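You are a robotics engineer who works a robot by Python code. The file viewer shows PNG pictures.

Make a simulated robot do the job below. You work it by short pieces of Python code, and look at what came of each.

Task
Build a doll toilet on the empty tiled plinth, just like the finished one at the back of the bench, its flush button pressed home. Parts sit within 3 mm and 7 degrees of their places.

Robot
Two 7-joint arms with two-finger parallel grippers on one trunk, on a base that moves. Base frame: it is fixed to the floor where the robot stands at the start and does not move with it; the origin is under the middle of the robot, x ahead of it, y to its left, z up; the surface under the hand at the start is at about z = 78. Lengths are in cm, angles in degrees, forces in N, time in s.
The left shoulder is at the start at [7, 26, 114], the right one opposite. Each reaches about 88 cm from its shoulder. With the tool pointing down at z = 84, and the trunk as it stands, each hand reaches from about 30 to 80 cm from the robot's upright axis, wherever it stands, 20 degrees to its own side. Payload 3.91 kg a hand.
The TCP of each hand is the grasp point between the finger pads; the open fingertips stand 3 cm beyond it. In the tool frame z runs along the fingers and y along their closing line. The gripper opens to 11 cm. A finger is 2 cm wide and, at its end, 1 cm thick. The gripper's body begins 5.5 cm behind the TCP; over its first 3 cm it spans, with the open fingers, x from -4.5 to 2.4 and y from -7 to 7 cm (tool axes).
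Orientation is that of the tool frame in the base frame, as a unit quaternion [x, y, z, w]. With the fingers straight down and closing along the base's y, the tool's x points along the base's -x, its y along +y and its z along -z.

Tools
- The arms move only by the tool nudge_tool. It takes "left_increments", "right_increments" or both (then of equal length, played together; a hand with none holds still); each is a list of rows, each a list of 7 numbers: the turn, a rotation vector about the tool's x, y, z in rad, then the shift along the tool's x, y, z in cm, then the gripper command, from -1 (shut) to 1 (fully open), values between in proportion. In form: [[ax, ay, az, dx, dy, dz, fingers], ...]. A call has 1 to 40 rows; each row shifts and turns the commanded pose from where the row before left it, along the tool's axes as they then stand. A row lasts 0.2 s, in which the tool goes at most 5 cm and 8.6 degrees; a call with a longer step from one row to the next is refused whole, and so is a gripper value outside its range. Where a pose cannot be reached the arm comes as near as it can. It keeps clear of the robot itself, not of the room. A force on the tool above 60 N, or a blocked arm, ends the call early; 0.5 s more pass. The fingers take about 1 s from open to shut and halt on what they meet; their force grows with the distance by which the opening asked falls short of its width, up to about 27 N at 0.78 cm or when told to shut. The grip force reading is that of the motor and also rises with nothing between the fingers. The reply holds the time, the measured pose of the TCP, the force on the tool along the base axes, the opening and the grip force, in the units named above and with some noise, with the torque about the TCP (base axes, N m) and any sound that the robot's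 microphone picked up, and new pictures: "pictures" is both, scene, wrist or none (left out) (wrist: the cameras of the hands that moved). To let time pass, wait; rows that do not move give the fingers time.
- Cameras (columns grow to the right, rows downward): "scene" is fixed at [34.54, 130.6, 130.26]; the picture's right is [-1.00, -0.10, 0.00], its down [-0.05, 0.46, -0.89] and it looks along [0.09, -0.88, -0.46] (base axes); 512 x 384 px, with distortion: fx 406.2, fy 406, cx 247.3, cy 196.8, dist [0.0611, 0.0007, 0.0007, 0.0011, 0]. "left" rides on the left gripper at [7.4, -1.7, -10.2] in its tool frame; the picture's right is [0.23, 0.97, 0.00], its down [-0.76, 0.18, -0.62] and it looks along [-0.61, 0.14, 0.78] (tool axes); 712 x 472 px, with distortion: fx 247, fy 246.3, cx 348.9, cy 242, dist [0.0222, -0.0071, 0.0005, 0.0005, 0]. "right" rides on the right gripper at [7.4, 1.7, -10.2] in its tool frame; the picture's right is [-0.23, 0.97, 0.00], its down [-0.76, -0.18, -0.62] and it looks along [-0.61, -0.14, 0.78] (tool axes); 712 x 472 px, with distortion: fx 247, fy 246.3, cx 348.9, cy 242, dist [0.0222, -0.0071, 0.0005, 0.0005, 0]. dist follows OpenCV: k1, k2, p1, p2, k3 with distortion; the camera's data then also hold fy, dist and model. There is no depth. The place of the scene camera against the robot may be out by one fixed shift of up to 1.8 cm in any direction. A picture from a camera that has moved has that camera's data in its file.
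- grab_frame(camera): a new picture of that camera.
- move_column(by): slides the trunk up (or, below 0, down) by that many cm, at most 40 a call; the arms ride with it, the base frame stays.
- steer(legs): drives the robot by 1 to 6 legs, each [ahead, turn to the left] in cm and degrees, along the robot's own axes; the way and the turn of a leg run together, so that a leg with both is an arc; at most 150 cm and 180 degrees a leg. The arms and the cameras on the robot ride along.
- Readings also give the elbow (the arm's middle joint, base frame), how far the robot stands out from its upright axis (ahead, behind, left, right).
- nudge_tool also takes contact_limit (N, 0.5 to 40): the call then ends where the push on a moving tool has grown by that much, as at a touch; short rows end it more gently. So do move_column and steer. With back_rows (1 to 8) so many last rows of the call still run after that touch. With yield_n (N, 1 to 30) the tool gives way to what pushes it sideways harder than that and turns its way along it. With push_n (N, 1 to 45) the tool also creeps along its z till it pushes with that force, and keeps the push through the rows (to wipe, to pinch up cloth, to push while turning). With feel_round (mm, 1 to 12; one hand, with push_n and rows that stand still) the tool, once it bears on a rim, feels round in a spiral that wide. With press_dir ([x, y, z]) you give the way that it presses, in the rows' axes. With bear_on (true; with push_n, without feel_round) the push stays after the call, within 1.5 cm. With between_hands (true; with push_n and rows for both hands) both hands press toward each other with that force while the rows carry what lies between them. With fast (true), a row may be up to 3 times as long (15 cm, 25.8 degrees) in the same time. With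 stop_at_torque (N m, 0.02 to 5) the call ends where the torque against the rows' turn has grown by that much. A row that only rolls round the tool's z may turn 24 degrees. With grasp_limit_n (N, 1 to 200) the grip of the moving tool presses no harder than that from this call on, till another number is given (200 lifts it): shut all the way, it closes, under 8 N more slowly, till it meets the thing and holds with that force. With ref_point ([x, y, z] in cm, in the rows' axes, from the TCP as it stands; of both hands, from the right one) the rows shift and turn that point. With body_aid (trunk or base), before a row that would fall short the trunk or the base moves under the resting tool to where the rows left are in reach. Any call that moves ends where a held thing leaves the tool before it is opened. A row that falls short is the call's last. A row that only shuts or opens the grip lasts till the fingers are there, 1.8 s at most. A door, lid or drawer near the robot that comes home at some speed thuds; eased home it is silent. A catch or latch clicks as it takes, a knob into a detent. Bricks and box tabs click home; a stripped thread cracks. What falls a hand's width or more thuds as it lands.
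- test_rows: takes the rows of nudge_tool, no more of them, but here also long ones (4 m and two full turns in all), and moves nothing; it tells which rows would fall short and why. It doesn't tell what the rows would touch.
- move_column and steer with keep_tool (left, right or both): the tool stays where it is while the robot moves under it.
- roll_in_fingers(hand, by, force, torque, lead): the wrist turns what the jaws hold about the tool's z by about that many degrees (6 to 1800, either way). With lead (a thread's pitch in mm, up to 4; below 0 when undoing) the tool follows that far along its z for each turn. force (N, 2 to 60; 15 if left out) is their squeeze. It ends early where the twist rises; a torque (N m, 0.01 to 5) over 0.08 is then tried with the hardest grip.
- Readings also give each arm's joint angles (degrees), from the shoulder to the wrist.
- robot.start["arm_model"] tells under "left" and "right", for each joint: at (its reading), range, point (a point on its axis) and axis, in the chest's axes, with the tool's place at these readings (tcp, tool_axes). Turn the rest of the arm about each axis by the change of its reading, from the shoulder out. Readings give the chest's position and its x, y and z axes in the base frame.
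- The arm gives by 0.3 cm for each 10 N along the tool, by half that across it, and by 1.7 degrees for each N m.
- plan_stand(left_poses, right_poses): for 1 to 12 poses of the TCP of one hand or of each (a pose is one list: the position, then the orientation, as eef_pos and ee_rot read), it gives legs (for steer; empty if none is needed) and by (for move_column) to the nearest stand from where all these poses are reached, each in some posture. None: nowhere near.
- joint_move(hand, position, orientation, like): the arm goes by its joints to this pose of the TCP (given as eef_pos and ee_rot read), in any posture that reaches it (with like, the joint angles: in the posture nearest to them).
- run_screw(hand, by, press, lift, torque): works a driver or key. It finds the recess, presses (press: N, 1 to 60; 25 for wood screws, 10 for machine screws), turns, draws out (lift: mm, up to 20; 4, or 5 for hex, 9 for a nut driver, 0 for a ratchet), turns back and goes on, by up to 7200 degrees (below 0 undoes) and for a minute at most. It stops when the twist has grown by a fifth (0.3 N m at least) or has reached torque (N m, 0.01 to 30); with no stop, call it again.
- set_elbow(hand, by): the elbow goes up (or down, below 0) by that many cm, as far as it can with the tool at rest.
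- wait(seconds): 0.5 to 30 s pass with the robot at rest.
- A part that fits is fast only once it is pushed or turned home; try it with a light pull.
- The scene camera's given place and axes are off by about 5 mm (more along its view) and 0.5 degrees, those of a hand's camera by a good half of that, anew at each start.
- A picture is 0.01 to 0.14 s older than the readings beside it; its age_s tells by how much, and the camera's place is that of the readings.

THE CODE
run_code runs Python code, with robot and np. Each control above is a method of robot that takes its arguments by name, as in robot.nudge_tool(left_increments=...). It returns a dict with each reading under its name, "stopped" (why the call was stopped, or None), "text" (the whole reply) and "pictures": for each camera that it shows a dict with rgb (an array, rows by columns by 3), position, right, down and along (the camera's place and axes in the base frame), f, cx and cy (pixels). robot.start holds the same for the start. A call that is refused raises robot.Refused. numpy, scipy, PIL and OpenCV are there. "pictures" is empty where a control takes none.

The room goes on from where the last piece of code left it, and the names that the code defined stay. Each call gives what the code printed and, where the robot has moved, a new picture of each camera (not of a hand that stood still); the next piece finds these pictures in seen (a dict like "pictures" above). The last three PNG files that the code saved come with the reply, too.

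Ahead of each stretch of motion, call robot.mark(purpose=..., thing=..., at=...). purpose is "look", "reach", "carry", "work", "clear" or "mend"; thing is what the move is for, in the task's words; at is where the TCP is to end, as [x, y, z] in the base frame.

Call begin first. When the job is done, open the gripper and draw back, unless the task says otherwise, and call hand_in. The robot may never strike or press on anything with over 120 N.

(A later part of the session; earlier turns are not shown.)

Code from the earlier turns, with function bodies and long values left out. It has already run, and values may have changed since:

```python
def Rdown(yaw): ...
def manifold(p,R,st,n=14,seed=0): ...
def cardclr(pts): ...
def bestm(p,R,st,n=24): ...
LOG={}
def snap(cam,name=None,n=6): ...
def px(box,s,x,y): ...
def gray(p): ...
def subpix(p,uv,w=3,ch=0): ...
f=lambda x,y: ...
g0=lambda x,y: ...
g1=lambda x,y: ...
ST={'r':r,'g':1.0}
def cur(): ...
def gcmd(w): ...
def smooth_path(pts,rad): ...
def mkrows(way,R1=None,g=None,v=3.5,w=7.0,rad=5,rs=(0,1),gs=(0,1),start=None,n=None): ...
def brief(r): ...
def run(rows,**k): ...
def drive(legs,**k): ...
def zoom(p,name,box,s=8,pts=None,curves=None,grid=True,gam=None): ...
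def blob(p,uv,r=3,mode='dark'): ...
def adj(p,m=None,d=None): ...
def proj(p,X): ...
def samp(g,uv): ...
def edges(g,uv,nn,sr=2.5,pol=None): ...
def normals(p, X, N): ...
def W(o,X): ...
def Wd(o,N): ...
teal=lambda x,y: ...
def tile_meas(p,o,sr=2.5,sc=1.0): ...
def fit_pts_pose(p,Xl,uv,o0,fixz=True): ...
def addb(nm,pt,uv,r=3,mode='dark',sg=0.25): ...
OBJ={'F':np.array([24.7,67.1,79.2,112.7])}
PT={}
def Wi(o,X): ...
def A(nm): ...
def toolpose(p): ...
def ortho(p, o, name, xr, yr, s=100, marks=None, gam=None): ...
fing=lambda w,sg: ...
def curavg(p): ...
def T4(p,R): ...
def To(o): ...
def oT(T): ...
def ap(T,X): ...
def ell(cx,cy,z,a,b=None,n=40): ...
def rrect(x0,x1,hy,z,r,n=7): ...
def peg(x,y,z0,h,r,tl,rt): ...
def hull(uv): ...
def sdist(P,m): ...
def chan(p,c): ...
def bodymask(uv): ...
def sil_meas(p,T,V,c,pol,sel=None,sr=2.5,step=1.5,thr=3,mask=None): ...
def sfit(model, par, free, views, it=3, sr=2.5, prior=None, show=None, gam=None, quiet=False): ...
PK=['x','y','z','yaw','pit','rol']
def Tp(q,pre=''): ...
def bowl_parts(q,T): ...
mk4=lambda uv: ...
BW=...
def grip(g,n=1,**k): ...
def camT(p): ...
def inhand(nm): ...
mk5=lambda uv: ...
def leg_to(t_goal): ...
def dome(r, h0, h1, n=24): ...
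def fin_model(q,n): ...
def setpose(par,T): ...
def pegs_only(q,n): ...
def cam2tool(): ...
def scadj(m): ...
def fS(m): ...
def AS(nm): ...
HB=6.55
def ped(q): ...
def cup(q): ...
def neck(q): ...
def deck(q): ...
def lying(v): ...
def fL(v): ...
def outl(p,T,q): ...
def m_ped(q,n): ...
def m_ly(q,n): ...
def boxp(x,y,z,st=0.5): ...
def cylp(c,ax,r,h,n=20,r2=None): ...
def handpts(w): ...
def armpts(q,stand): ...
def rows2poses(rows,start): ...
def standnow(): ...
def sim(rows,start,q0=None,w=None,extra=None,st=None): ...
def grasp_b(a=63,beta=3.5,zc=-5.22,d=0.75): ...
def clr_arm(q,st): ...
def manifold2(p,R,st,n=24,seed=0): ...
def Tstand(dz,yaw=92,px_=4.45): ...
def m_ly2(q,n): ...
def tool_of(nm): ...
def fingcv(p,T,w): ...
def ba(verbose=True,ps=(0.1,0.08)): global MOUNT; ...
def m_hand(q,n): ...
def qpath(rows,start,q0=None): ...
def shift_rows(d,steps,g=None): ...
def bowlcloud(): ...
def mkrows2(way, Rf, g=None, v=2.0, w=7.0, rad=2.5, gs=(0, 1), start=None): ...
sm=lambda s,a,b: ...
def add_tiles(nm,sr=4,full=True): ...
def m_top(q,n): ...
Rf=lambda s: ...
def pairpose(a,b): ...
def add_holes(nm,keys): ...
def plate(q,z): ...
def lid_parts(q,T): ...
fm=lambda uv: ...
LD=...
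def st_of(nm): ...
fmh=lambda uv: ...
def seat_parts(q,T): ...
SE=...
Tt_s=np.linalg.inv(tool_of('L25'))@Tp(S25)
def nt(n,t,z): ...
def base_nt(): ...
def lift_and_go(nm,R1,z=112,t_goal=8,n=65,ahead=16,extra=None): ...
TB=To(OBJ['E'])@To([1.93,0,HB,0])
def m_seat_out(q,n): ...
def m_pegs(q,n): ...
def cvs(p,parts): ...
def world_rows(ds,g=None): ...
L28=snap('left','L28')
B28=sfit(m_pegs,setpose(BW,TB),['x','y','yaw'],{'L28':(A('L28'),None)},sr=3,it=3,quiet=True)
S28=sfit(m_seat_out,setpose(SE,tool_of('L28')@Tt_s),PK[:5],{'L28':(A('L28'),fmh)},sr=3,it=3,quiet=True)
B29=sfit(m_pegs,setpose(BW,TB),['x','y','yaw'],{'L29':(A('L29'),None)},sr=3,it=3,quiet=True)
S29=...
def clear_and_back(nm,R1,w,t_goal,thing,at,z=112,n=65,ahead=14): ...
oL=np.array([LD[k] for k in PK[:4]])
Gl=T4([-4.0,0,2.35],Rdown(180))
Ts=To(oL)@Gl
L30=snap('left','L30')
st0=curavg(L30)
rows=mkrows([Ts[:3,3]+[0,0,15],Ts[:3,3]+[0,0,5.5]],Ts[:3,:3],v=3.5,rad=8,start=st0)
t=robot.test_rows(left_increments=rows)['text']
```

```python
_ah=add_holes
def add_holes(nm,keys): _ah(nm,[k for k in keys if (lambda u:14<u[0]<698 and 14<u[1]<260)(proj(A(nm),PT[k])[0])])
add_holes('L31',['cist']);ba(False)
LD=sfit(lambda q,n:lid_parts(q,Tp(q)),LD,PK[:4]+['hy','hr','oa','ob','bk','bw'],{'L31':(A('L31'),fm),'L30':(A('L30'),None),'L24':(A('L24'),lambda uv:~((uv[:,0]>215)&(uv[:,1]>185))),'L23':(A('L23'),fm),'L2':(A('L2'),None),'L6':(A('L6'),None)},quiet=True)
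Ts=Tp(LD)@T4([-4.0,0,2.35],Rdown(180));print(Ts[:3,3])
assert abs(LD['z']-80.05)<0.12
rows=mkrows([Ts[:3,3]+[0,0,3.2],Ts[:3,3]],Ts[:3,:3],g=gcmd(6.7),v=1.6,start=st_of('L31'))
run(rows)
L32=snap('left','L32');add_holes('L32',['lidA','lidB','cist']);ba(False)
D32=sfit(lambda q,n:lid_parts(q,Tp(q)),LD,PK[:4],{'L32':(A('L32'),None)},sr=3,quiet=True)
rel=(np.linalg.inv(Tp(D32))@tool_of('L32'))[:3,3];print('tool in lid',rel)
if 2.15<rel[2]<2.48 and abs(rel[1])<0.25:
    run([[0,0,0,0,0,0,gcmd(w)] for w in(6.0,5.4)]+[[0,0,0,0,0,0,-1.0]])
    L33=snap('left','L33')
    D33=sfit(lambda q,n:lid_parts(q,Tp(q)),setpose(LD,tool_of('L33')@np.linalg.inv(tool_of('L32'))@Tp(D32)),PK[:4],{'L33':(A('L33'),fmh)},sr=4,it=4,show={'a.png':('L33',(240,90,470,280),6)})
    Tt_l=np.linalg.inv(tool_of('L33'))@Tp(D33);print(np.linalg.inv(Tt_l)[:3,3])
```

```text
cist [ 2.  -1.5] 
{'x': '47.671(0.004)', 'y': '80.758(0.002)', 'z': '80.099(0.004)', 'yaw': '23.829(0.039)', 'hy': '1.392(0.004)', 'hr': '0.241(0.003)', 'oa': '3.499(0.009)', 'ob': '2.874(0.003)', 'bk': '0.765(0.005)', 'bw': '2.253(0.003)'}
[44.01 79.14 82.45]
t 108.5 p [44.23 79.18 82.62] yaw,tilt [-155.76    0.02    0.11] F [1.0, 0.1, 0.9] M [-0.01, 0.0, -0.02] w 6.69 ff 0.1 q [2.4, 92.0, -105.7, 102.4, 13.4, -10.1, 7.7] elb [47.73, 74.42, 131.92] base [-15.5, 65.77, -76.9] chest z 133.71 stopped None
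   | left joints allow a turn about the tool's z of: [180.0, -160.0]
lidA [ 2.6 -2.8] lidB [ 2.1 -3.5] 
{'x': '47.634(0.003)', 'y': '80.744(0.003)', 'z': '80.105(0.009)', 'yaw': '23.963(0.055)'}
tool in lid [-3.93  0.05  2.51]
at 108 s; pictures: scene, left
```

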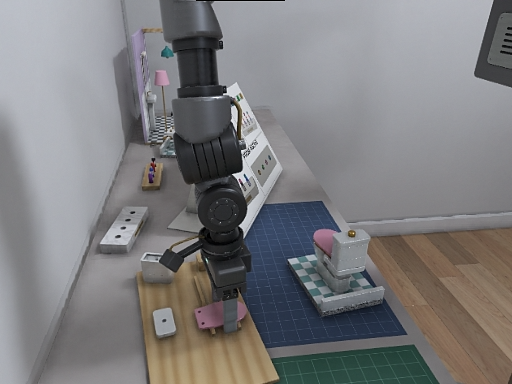

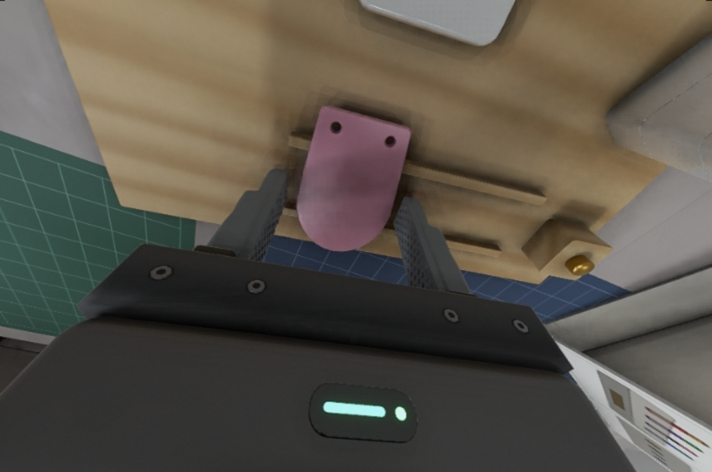

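```python
run([[0,0,0,0,0,0.16,gcmd(6.3)],[0,0,0,0,0,0,gcmd(6.0)],[0,0,0,0,0,0,gcmd(5.4)],[0,0,0,0,0,0,-1.0]])
L33=snap('left','L33')
D33=sfit(lambda q,n:lid_parts(q,Tp(q)),setpose(LD,tool_of('L33')@T4([0,0,-0.16],np.eye(3))@np.linalg.inv(tool_of('L32'))@Tp(D32)),PK[:4],{'L33':(A('L33'),fmh)},sr=4,it=4,show={'a.png':('L33',(240,90,470,280),6)})
Tt_l=np.linalg.inv(tool_of('L33'))@Tp(D33);print(np.linalg.inv(Tt_l)[:3,3])
```

```text
t 109.9 p [44.15 79.35 82.44] yaw,tilt [-155.76    0.02    0.11] F [0.3, 0.0, 0.3] M [0.02, -0.04, 0.01] w 5.68 ff 26.5 q [2.5, 91.8, -105.7, 102.0, 13.2, -9.9, 7.9] elb [47.69, 74.68, 131.96] base [-15.5, 65.77, -76.9] chest z 133.71 stopped None
   | left joints allow a turn about the tool's z of: [180.0, -160.0]
   L33 0 22 med 0.40 sd 0.40
   L33 1 21 med 0.47 sd 0.47
   L33 2 185 med 0.04 sd 0.40
{'x': '47.606(0.003)', 'y': '80.870(0.003)', 'z': '80.196(0.013)', 'yaw': '23.596(0.074)'}
[-3.89 -0.02  2.33]
at 110 s; pictures: scene, left, a.png
```

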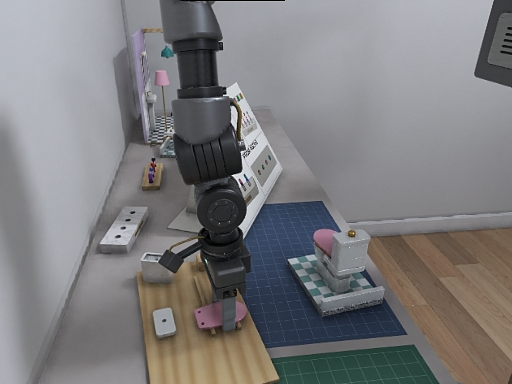

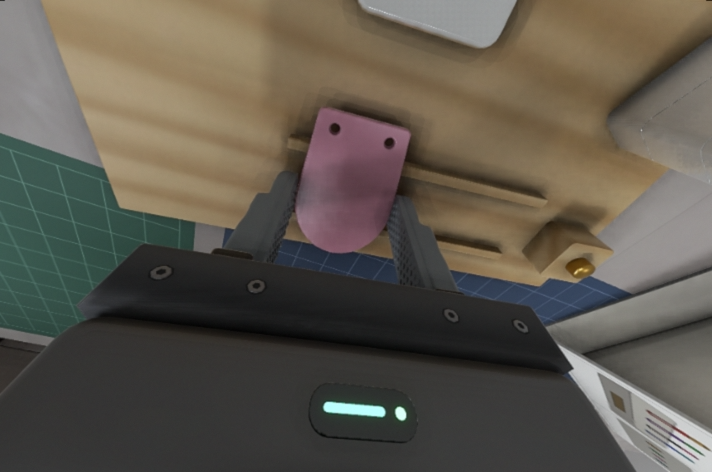

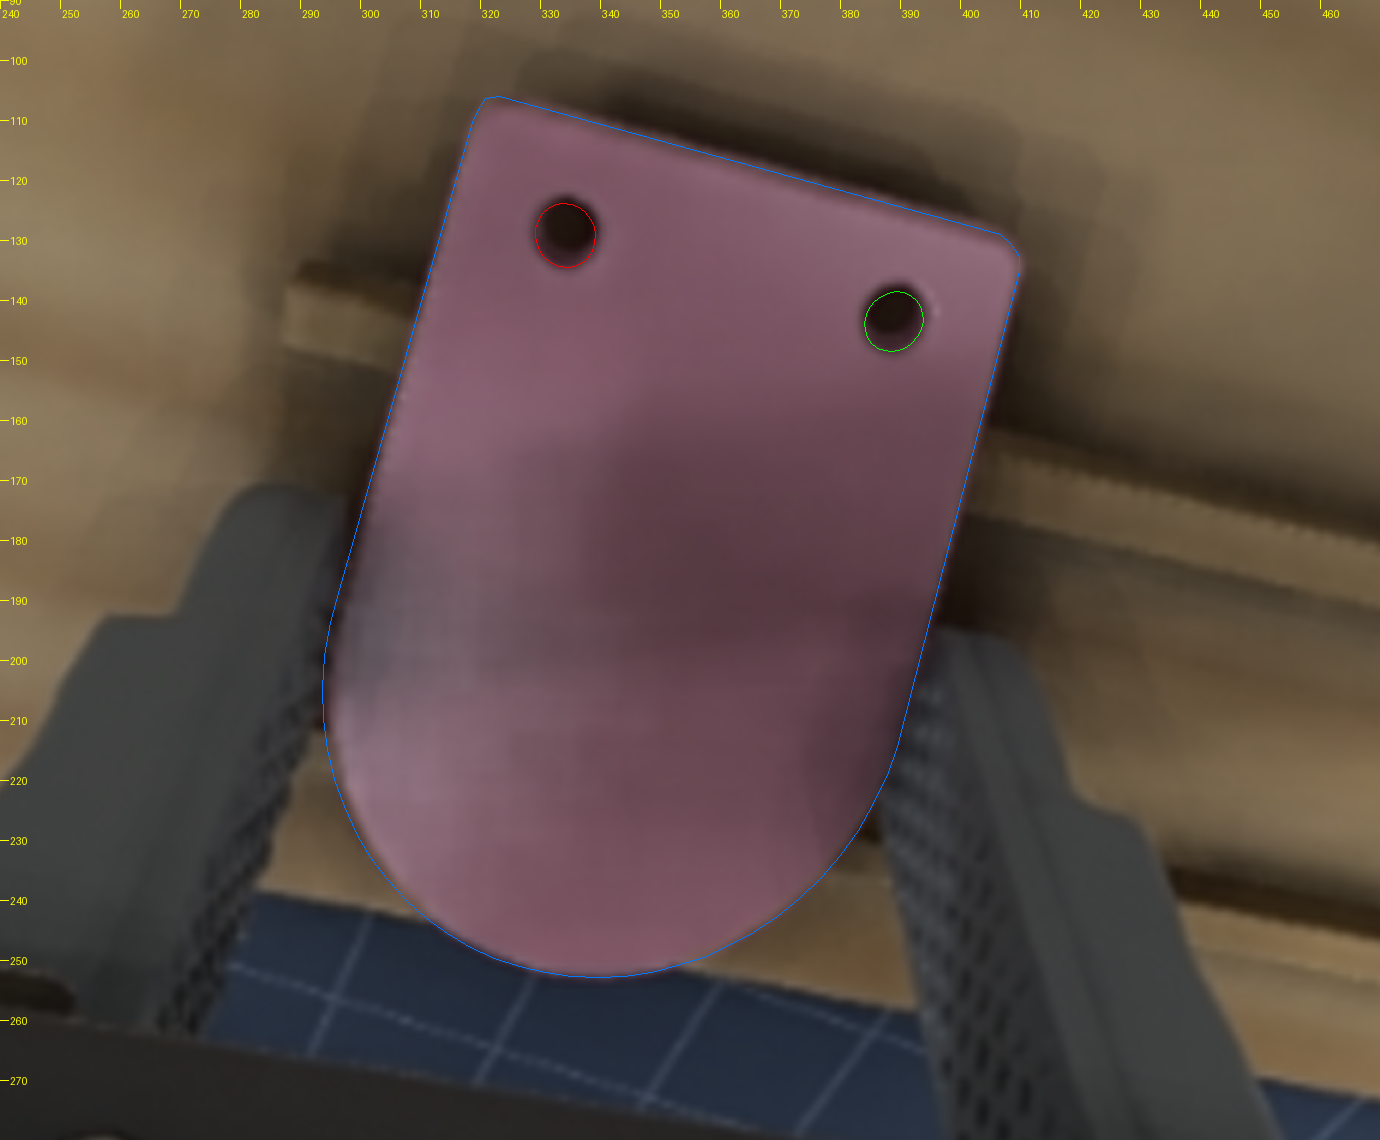

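```python
TB=To(OBJ['E'])@To([1.925,-0.03,HB,0])
Tgoal=TB@To([0,0,2.12,0])@np.linalg.inv(Tt_l);g=Tgoal[:3,3]
robot.mark(purpose='carry',thing='toilet lid',at=[float(v) for v in g-[0,0,1.0]])
r=lift_and_go('L33',Tgoal[:3,:3],t_goal=8)
assert r['stopped'] is None and r['left_grip_width']>5
L34=snap('left','L34');add_tiles('L34',full=False);st0=st_of('L34')
rows=mkrows([g+[0,0,8],g],Tgoal[:3,:3],v=2.4,rad=7,start=st0);sim(rows,st0)
t=robot.test_rows(left_increments=rows)['text'];print(t);assert t.startswith('every')
run(rows)
L35=snap('left','L35');add_tiles('L35',full=False)
B35=sfit(m_pegs,setpose(BW,TB),['x','y','yaw'],{'L35':(A('L35'),None)},sr=3,it=3,quiet=True)
def m_lid_out(q,n): return [(a[0],a[1],'gr',1,None) for a in lid_parts(q,Tp(q))[2:]]
D35=sfit(m_lid_out,setpose(LD,tool_of('L35')@Tt_l),PK[:4],{'L35':(A('L35'),fmh)},sr=3,it=3,quiet=True)
print('bowl in plinth',oT(np.linalg.inv(To(OBJ['E']))@Tp(B35)))
print('lid in bowl',oT(np.linalg.inv(Tp(B35))@Tp(D35)),oT(np.linalg.inv(Tp(B35))@tool_of('L35')@Tt_l))
zoom(L35,'a.png',(270,40,450,200),7,curves=cvs(A('L35'),bowl_parts(B35,Tp(B35))[:4]+lid_parts(D35,Tp(D35))))
```

```text
n 12 q [ -7. 138. -72. 119.  -6.  18.   2.] margin 9 {}
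every row is in reach
t 113.3 p [ 51.6   64.8  111.87] yaw,tilt [-176.91   -0.1     0.46] F [0.5, -0.2, 0.0] M [0.0, 0.0, 0.0] w 5.68 ff 26.4 q [-6.5, 137.3, -69.6, 119.5, -8.2, 17.6, 1.9] elb [39.13, 67.72, 159.45] base [-15.5, 65.77, -76.9] chest z 133.71 stopped None
   | left joints allow a turn about the tool's z of: [180.0, -170.0]
t 116.8 p [ 65.59   6.78 111.86] yaw,tilt [-176.79   -0.23    0.12] F [-0.1, 1.0, -0.3] M [-0.03, 0.02, 0.0] w 5.68 ff 26.5 q [-6.4, 137.3, -69.6, 119.7, -8.2, 17.5, 2.0] elb [53.41, 8.97, 159.18] base [-1.59, 7.54, -76.4] chest z 133.78 stopped None
L34 tiles 54 of 55 rms 0.12 D [ 0.01 -0.05 -0.02 -0.07  0.01 -0.04]
n 12 q [-35. 104. -30. 100. -24.   2.   2.] margin 11 {}
every row is in reach
t 119.6 p [67.42 -0.27 90.37] yaw,tilt [-176.79   -0.22    0.24] F [0.2, 1.0, -0.7] M [-0.03, -0.01, 0.03] w 5.68 ff 26.9 q [-35.7, 104.0, -28.9, 99.9, -24.5, 2.1, 1.8] elb [63.0, 8.81, 138.03] base [-1.59, 7.55, -76.4] chest z 133.41 stopped None
   | left joints allow a turn about the tool's z of: [190.0, -170.0]
L35 tiles 27 of 28 rms 0.15 D [ 0.02 -0.02 -0.01 -0.08 -0.03  0.08]
{'x': '71.175(0.004)', 'y': '0.089(0.006)', 'yaw': '2.710(0.126)'}
{'x': '71.280(0.003)', 'y': '-0.045(0.003)', 'z': '88.015(0.008)', 'yaw': '2.565(0.076)'}
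bowl in plinth [ 1.93 -0.02  6.55  0.07  0.    0.  ]
lid in bowl [ 0.1  -0.14  2.07 -0.14 -0.12  0.23] [ 0.08 -0.16  2.09 -0.33 -0.12  0.23]
at 120 s; pictures: scene, right, left, a.png
```

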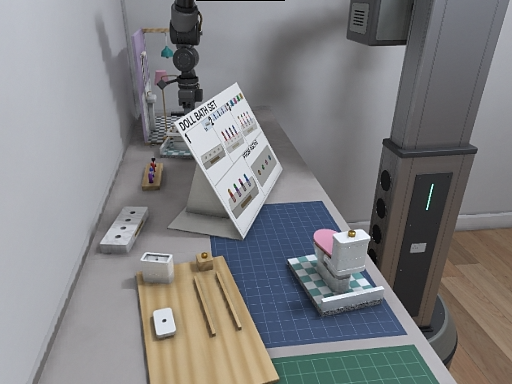

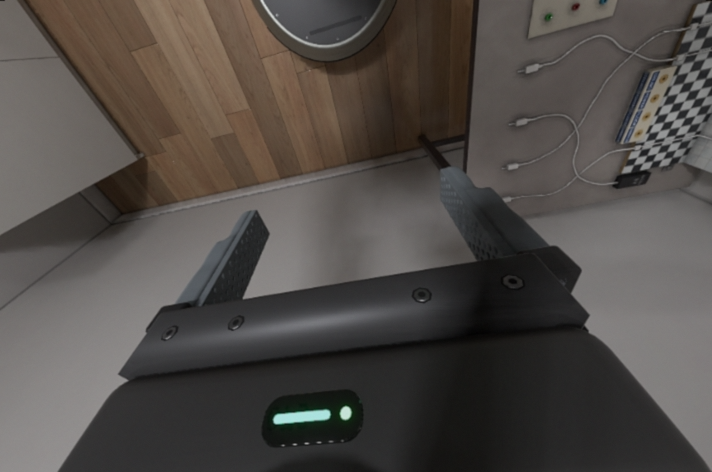

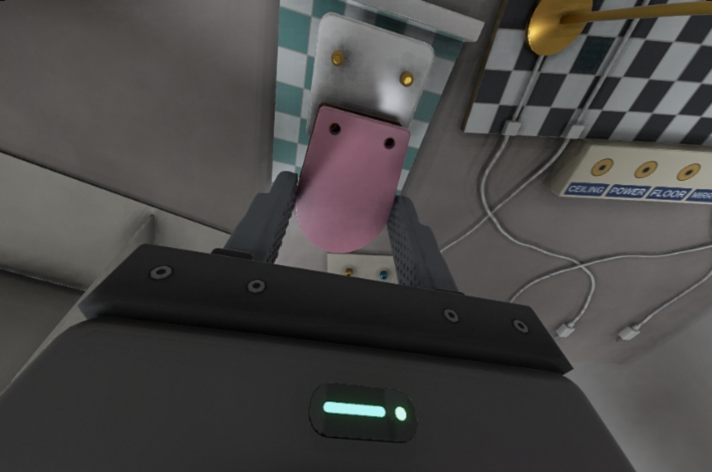

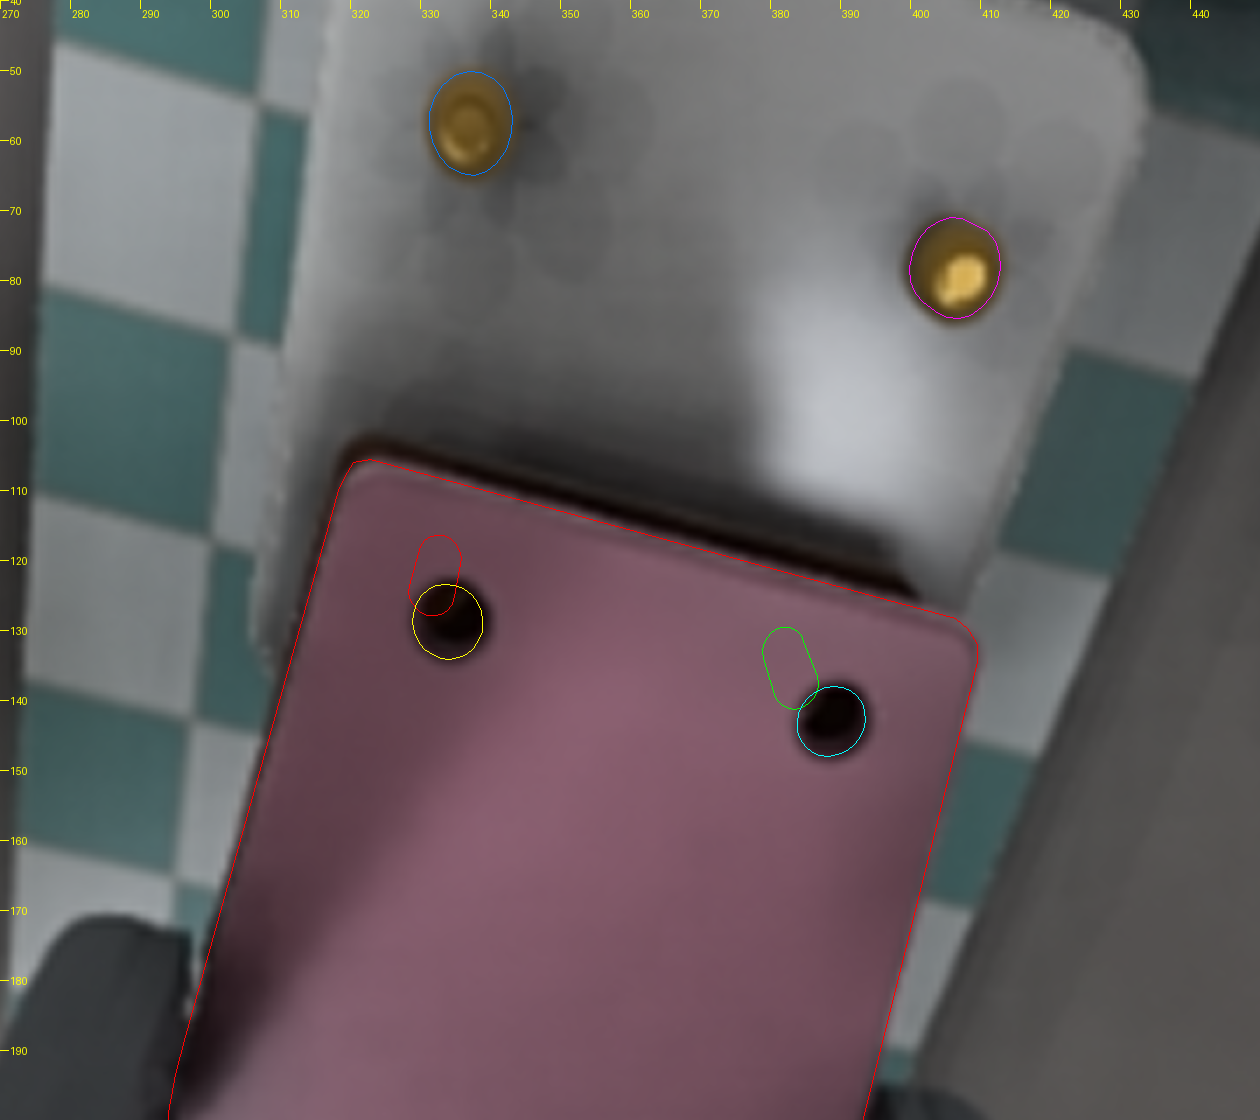

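```python
run(world_rows([(-0.087,0.14,-0.1),(0,0,-0.15),(0,0,-0.22),(0,0,-0.2),(0,0,-0.18),(0,0,-0.15),(0,0,-0.12),(0,0,-0.1),(0,0,-0.08)]),contact_limit=4)
L36=snap('left','L36');add_tiles('L36',full=False)
B36=sfit(m_pegs,setpose(BW,TB),['x','y','yaw'],{'L36':(A('L36'),None)},sr=3,it=3,quiet=True)
D36=sfit(m_lid_out,setpose(LD,tool_of('L36')@Tt_l),PK[:5],{'L36':(A('L36'),fmh)},sr=3,it=3,quiet=True)
print('lid in bowl',oT(np.linalg.inv(Tp(B36))@Tp(D36)),oT(np.linalg.inv(Tp(B36))@tool_of('L36')@Tt_l))
zoom(L36,'a.png',(270,60,450,260),6,gam=(0,170))
```

```text
t 121.7 p [67.46 -0.26 89.41] yaw,tilt [-176.79   -0.22    0.24] F [-0.9, 1.1, 0.7] M [-0.01, 0.0, -0.01] w 5.68 ff 26.5 q [-37.0, 102.1, -26.6, 99.0, -25.7, 1.4, 0.7] elb [62.82, 9.54, 137.28] base [-1.59, 7.55, -76.4] chest z 133.38 stopped stopped in row 8 (left hand): the force on the tool changed by as much as was asked; the commanded pose now lies on the row's line, as far along as the tool got
   | left joints allow a turn about the tool's z of: [190.0, -170.0]
   | stopped in row 8 (left hand): the force on the tool changed by as much as was asked; the commanded pose now lies on the row's line, as far along as the tool got
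L36 tiles 29 of 30 rms 0.13 D [ 0.01 -0.02 -0.02 -0.12 -0.03  0.02]
{'x': '71.170(0.003)', 'y': '0.046(0.005)', 'yaw': '2.613(0.093)'}
{'x': '71.140(0.003)', 'y': '0.056(0.003)', 'z': '87.152(0.013)', 'yaw': '2.450(0.063)', 'pit': '-0.862(0.100)'}
lid in bowl [-0.03  0.01  1.21 -0.16 -0.86  0.18] [-0.02  0.01  1.18 -0.23 -0.1   0.18]
at 122 s; pictures: scene, left, a.png
```

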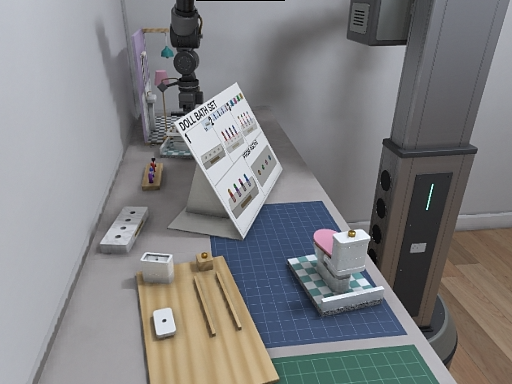

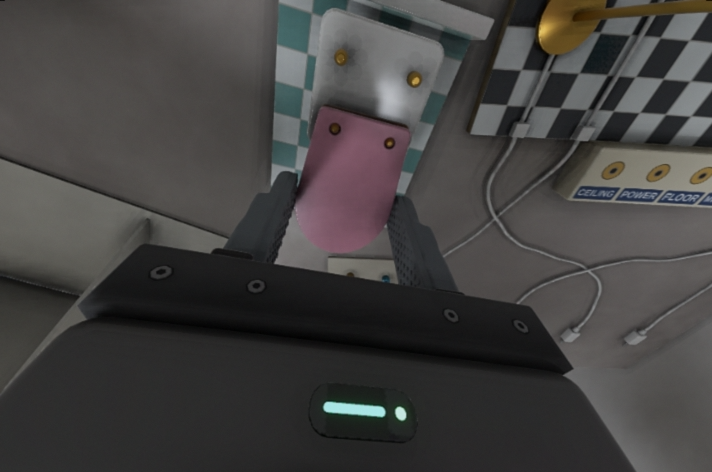

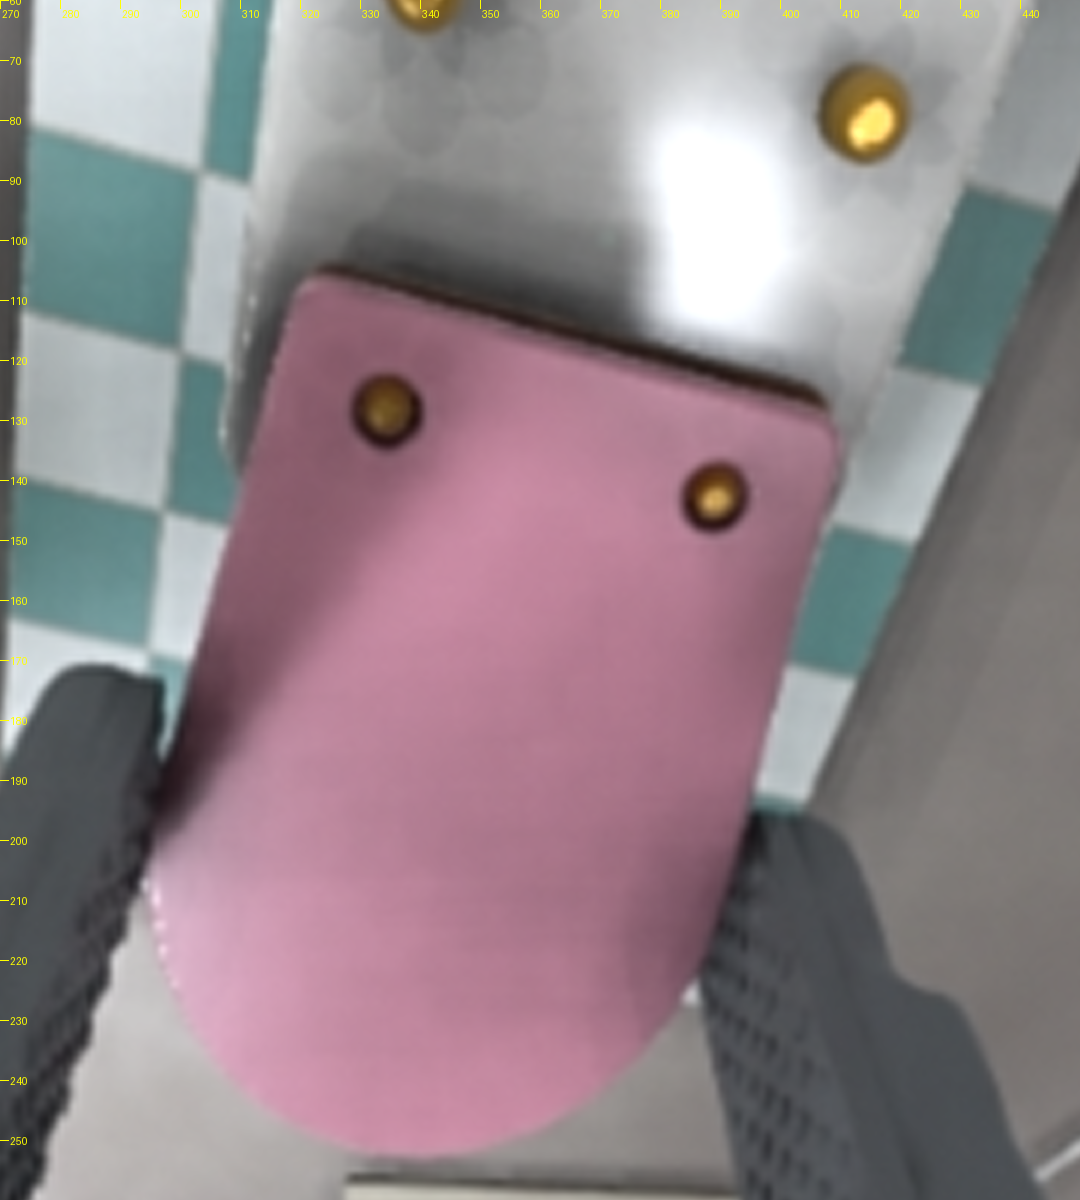

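```python
robot.mark(purpose='clear',thing='toilet lid',at=[65,8,112])
run([[0,0,0,0,0,0,gcmd(w)] for w in(5.4,6.0,6.9)])
L37=snap('left','L37');add_tiles('L37',full=False)
B37=sfit(m_pegs,setpose(BW,TB),['x','y','yaw'],{'L37':(A('L37'),None)},sr=3,it=3,quiet=True)
D37=sfit(m_lid_out,setpose(LD,TB@To([0,0,0.86,0])),PK[:4],{'L37':(A('L37'),None)},sr=3,it=3,quiet=True,show={'a.png':('L37',(270,60,450,260),5)},gam=(0,170))
print('lid in bowl',oT(np.linalg.inv(Tp(B37))@Tp(D37)),'bowl',oT(np.linalg.inv(To(OBJ['E']))@Tp(B37)))
print(PT['cist'],PT['clid'])
ortho(A('L6'),[PT['cist'][0],PT['cist'][1],84.0,0],'b.png',(-4.5,4.5),(-3.5,3.5),110)
zoom(LOG['L24'],'c.png',(440,0,712,160),5)
```

```text
t 122.9 p [67.46 -0.22 89.4 ] yaw,tilt [-176.56    0.01    0.23] F [0.4, 0.0, -0.8] M [-0.01, 0.02, -0.01] w 6.93 ff 0.1 q [-36.7, 102.1, -27.0, 99.0, -25.5, 1.5, 1.1] elb [62.94, 9.48, 136.76] base [-1.59, 7.54, -76.4] chest z 133.38 stopped None
   | left joints allow a turn about the tool's z of: [190.0, -170.0]
L37 tiles 29 of 30 rms 0.17 D [-0.01  0.03 -0.    0.09 -0.    0.03]
{'x': '71.153(0.003)', 'y': '0.075(0.005)', 'yaw': '2.579(0.095)'}
{'x': '71.141(0.003)', 'y': '0.090(0.004)', 'z': '86.870(0.006)', 'yaw': '1.894(0.072)'}
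lid in bowl [-0.01  0.01  0.93 -0.69  0.    0.  ] bowl [ 1.91 -0.04  6.55 -0.06  0.    0.  ]
[58.33 69.98 83.36] [53.68 81.97 79.9 ]
at 123 s; pictures: scene, left, a.png, b.png, c.png
```

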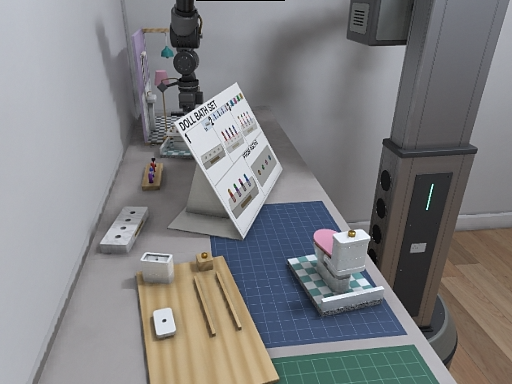

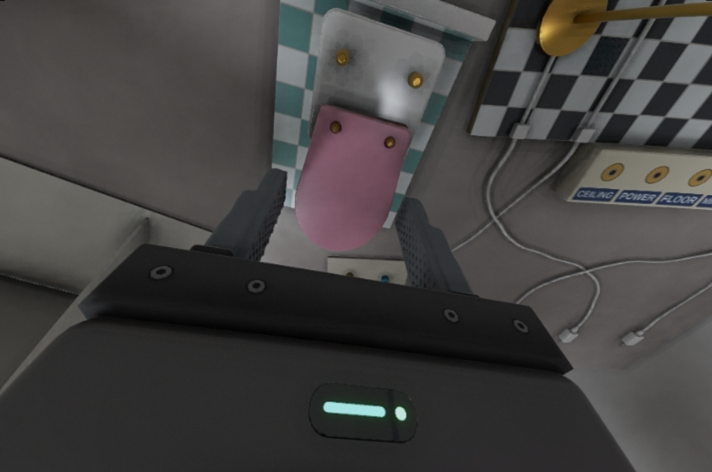

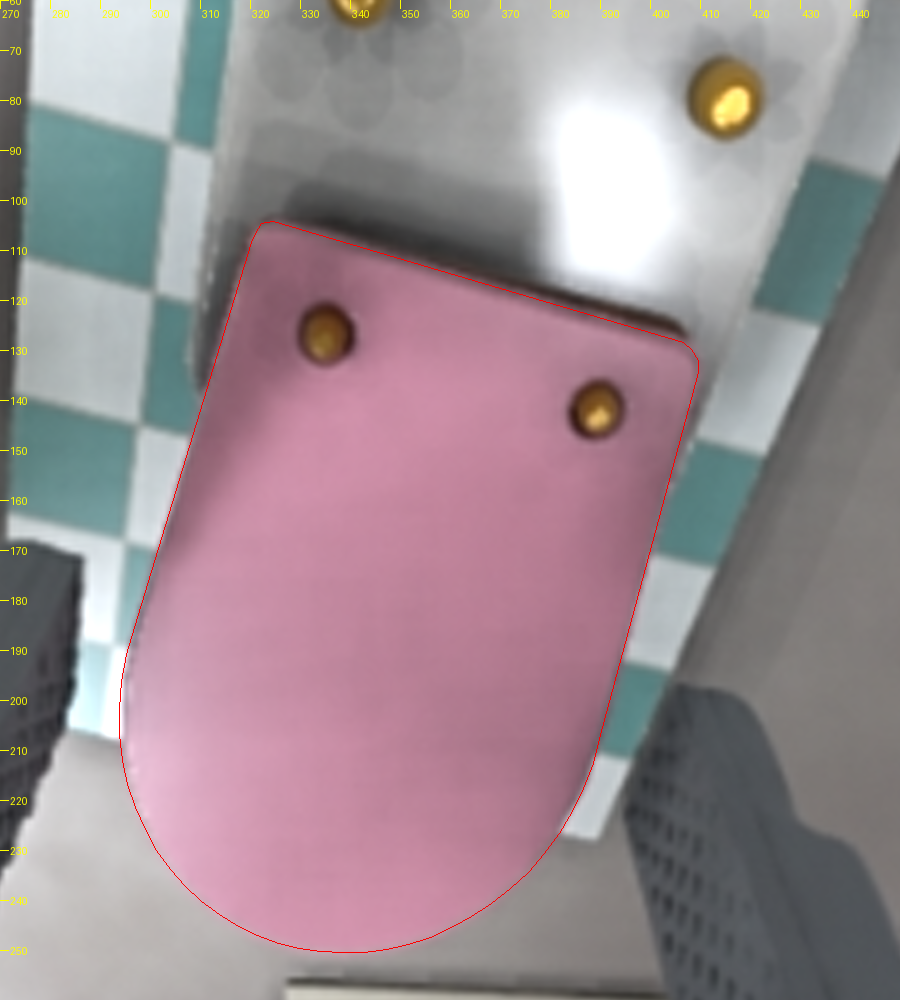

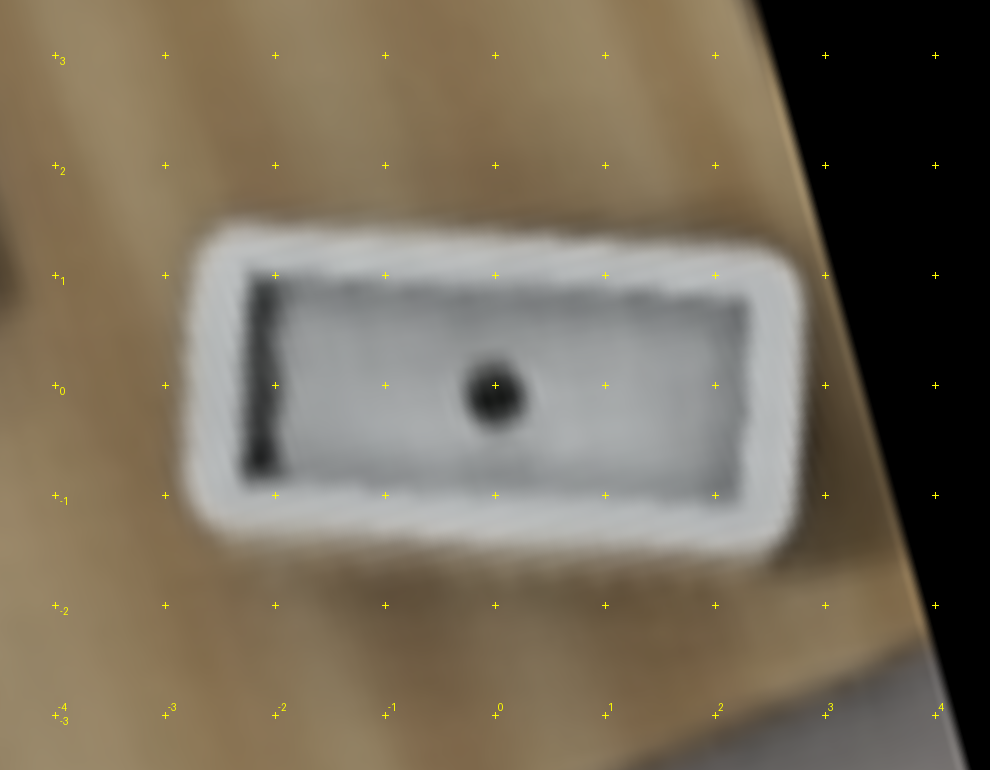

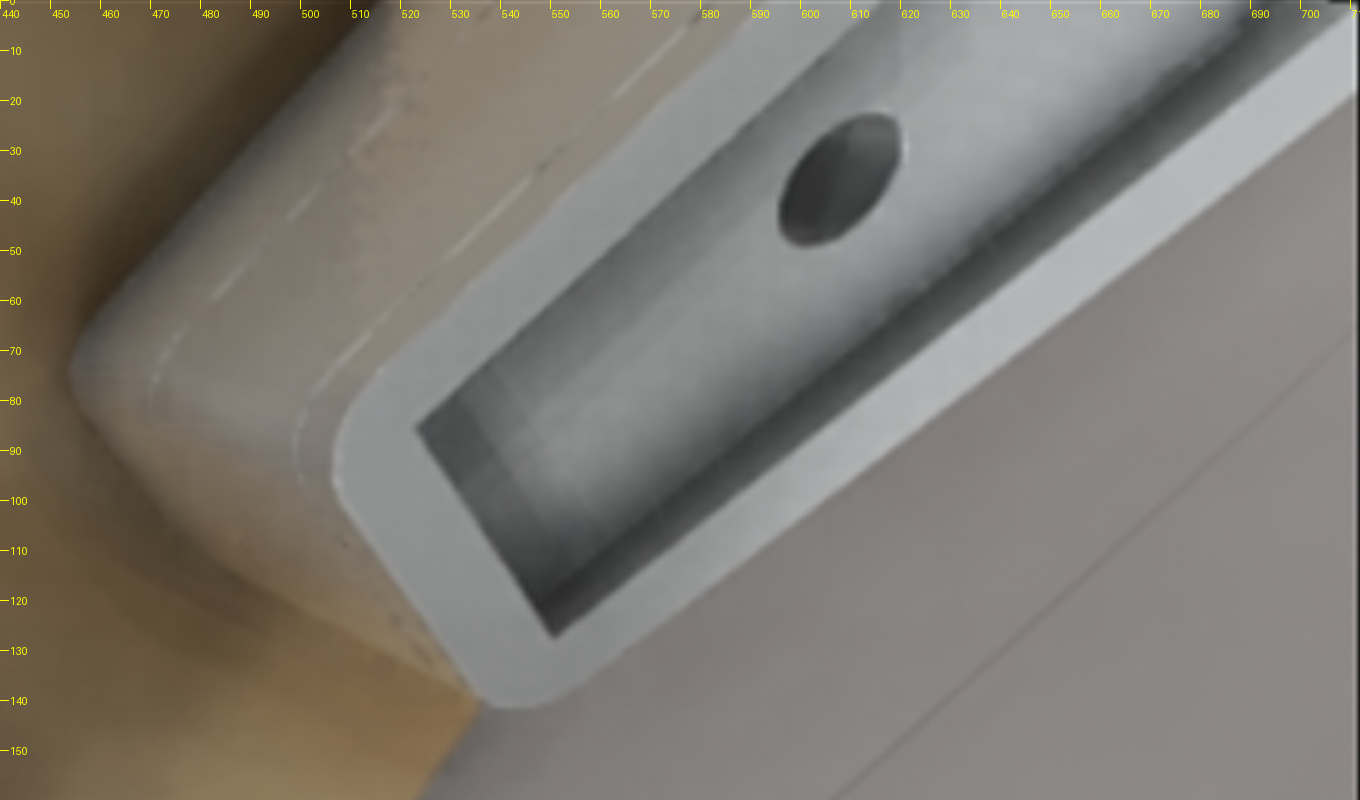

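```python
def rect(a,b,z): return np.array([(a,b,z),(-a,b,z),(-a,-b,z),(a,-b,z)],float)
def cist_parts(q,T,c='b'):
    return [(T,rect(q['ra'],q['rb'],0),'y',1,None),(T,ell(0,0,-q['rd'],q['hr'],n=24),'y',1,None),(T,np.vstack([rrect(-q['a'],q['a'],q['b'],z,q['r']) for z in(0,-q['h'])]),c,-1,None)]
CI=dict(zip(PK,[58.33,69.93,84.05,87.5,0,0]),ra=0.92,rb=2.27,rd=0.7,hr=0.28,a=1.39,b=2.8,r=0.5,h=5.3)
def m_c(q,n):
    o=cist_parts(q,Tp(q));return o[:2]+[(o[2][0],o[2][1],'b',-1,lambda X:X[:,2]>-0.1)]
CI=sfit(m_c,CI,PK[:4]+['ra','rb','rd','hr','a','b','r'],{n:(A(n),None) for n in('L2','L3','L6','L22','L23','L24','L30','L31')},sr=3,it=4,quiet=True,show={'a.png':('L3',(520,110,660,215),8),'b.png':('L23',(410,0,600,115),6)})
CI['h']=CI['z']-78.73;print(CI['h'])
Gc=T4([0,0,0.3],Rdown(180));Ts=Tp(CI)@Gc
clear_and_back('L37',Ts[:3,:3],8,64,'cistern',Ts[:3,3],n=69,ahead=12)
L38=snap('left','L38');add_holes('L38',['clid','cist'])
st0=curavg(L38)
rows=mkrows([Ts[:3,3]+[0,0,15],Ts[:3,3]+[0,0,6.5]],Ts[:3,:3],v=3.5,rad=8,start=st0)
t=robot.test_rows(left_increments=rows)['text'];print(t);sim(rows,st0);assert t.startswith('every')
run(rows);L39=snap('left','L39');add_holes('L39',['clid','cist']);ba(False)
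zoom(L39,'c.png',(250,60,460,230),6,curves=cvs(A('L39'),cist_parts(CI,Tp(CI))))
```

```text
{'x': '58.319(0.002)', 'y': '69.961(0.002)', 'z': '83.892(0.003)', 'yaw': '86.867(0.039)', 'ra': '0.964(0.001)', 'rb': '2.294(0.003)', 'rd': '0.518(0.005)', 'hr': '0.276(0.002)', 'a': '1.411(0.002)', 'b': '2.808(0.004)', 'r': '0.524(0.014)'}
5.162203234442131
n 23 q [  6. 135. -77. 113. -16.  22.  76.] margin 12 {}
every row is in reach
t 128.1 p [ 68.44  11.48 112.05] yaw,tilt [-93.32  -0.16  -0.  ] F [0.7, -0.8, -0.1] M [0.0, -0.02, -0.01] w 7.98 ff 0.1 q [6.5, 134.3, -77.0, 113.3, -16.8, 21.8, 75.9] elb [53.32, 15.5, 157.77] base [-1.59, 7.55, -76.4] chest z 133.53 stopped None
   | left joints allow a turn about the tool's z of: [260.0, -100.0]
t 131.5 p [ 54.92  66.44 112.07] yaw,tilt [-93.32  -0.16  -0.  ] F [0.3, -0.1, -0.6] M [0.03, 0.04, 0.0] w 7.98 ff 0.0 q [6.5, 134.2, -77.1, 113.3, -16.8, 21.8, 75.9] elb [39.94, 70.76, 157.67] base [-15.12, 62.35, -76.2] chest z 133.5 stopped None
cist [-0.8 -0.7] 
every row is in reach
n 8 q [  7. 103. -88.  91.  -9.  12.  72.] margin 15 {}
t 134.1 p [58.35 69.89 90.63] yaw,tilt [-93.32  -0.16  -0.  ] F [-0.4, -0.3, -0.1] M [-0.01, -0.02, 0.0] w 7.98 ff 0.0 q [8.5, 103.0, -88.9, 91.0, -9.7, 11.9, 71.2] elb [48.1, 71.32, 138.95] base [-15.12, 62.35, -76.2] chest z 133.5 stopped None
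   | left joints allow a turn about the tool's z of: [260.0, -100.0]
cist [-1.1  1.4]
at 134 s; pictures: scene, right, left, a.png, b.png, c.png
```

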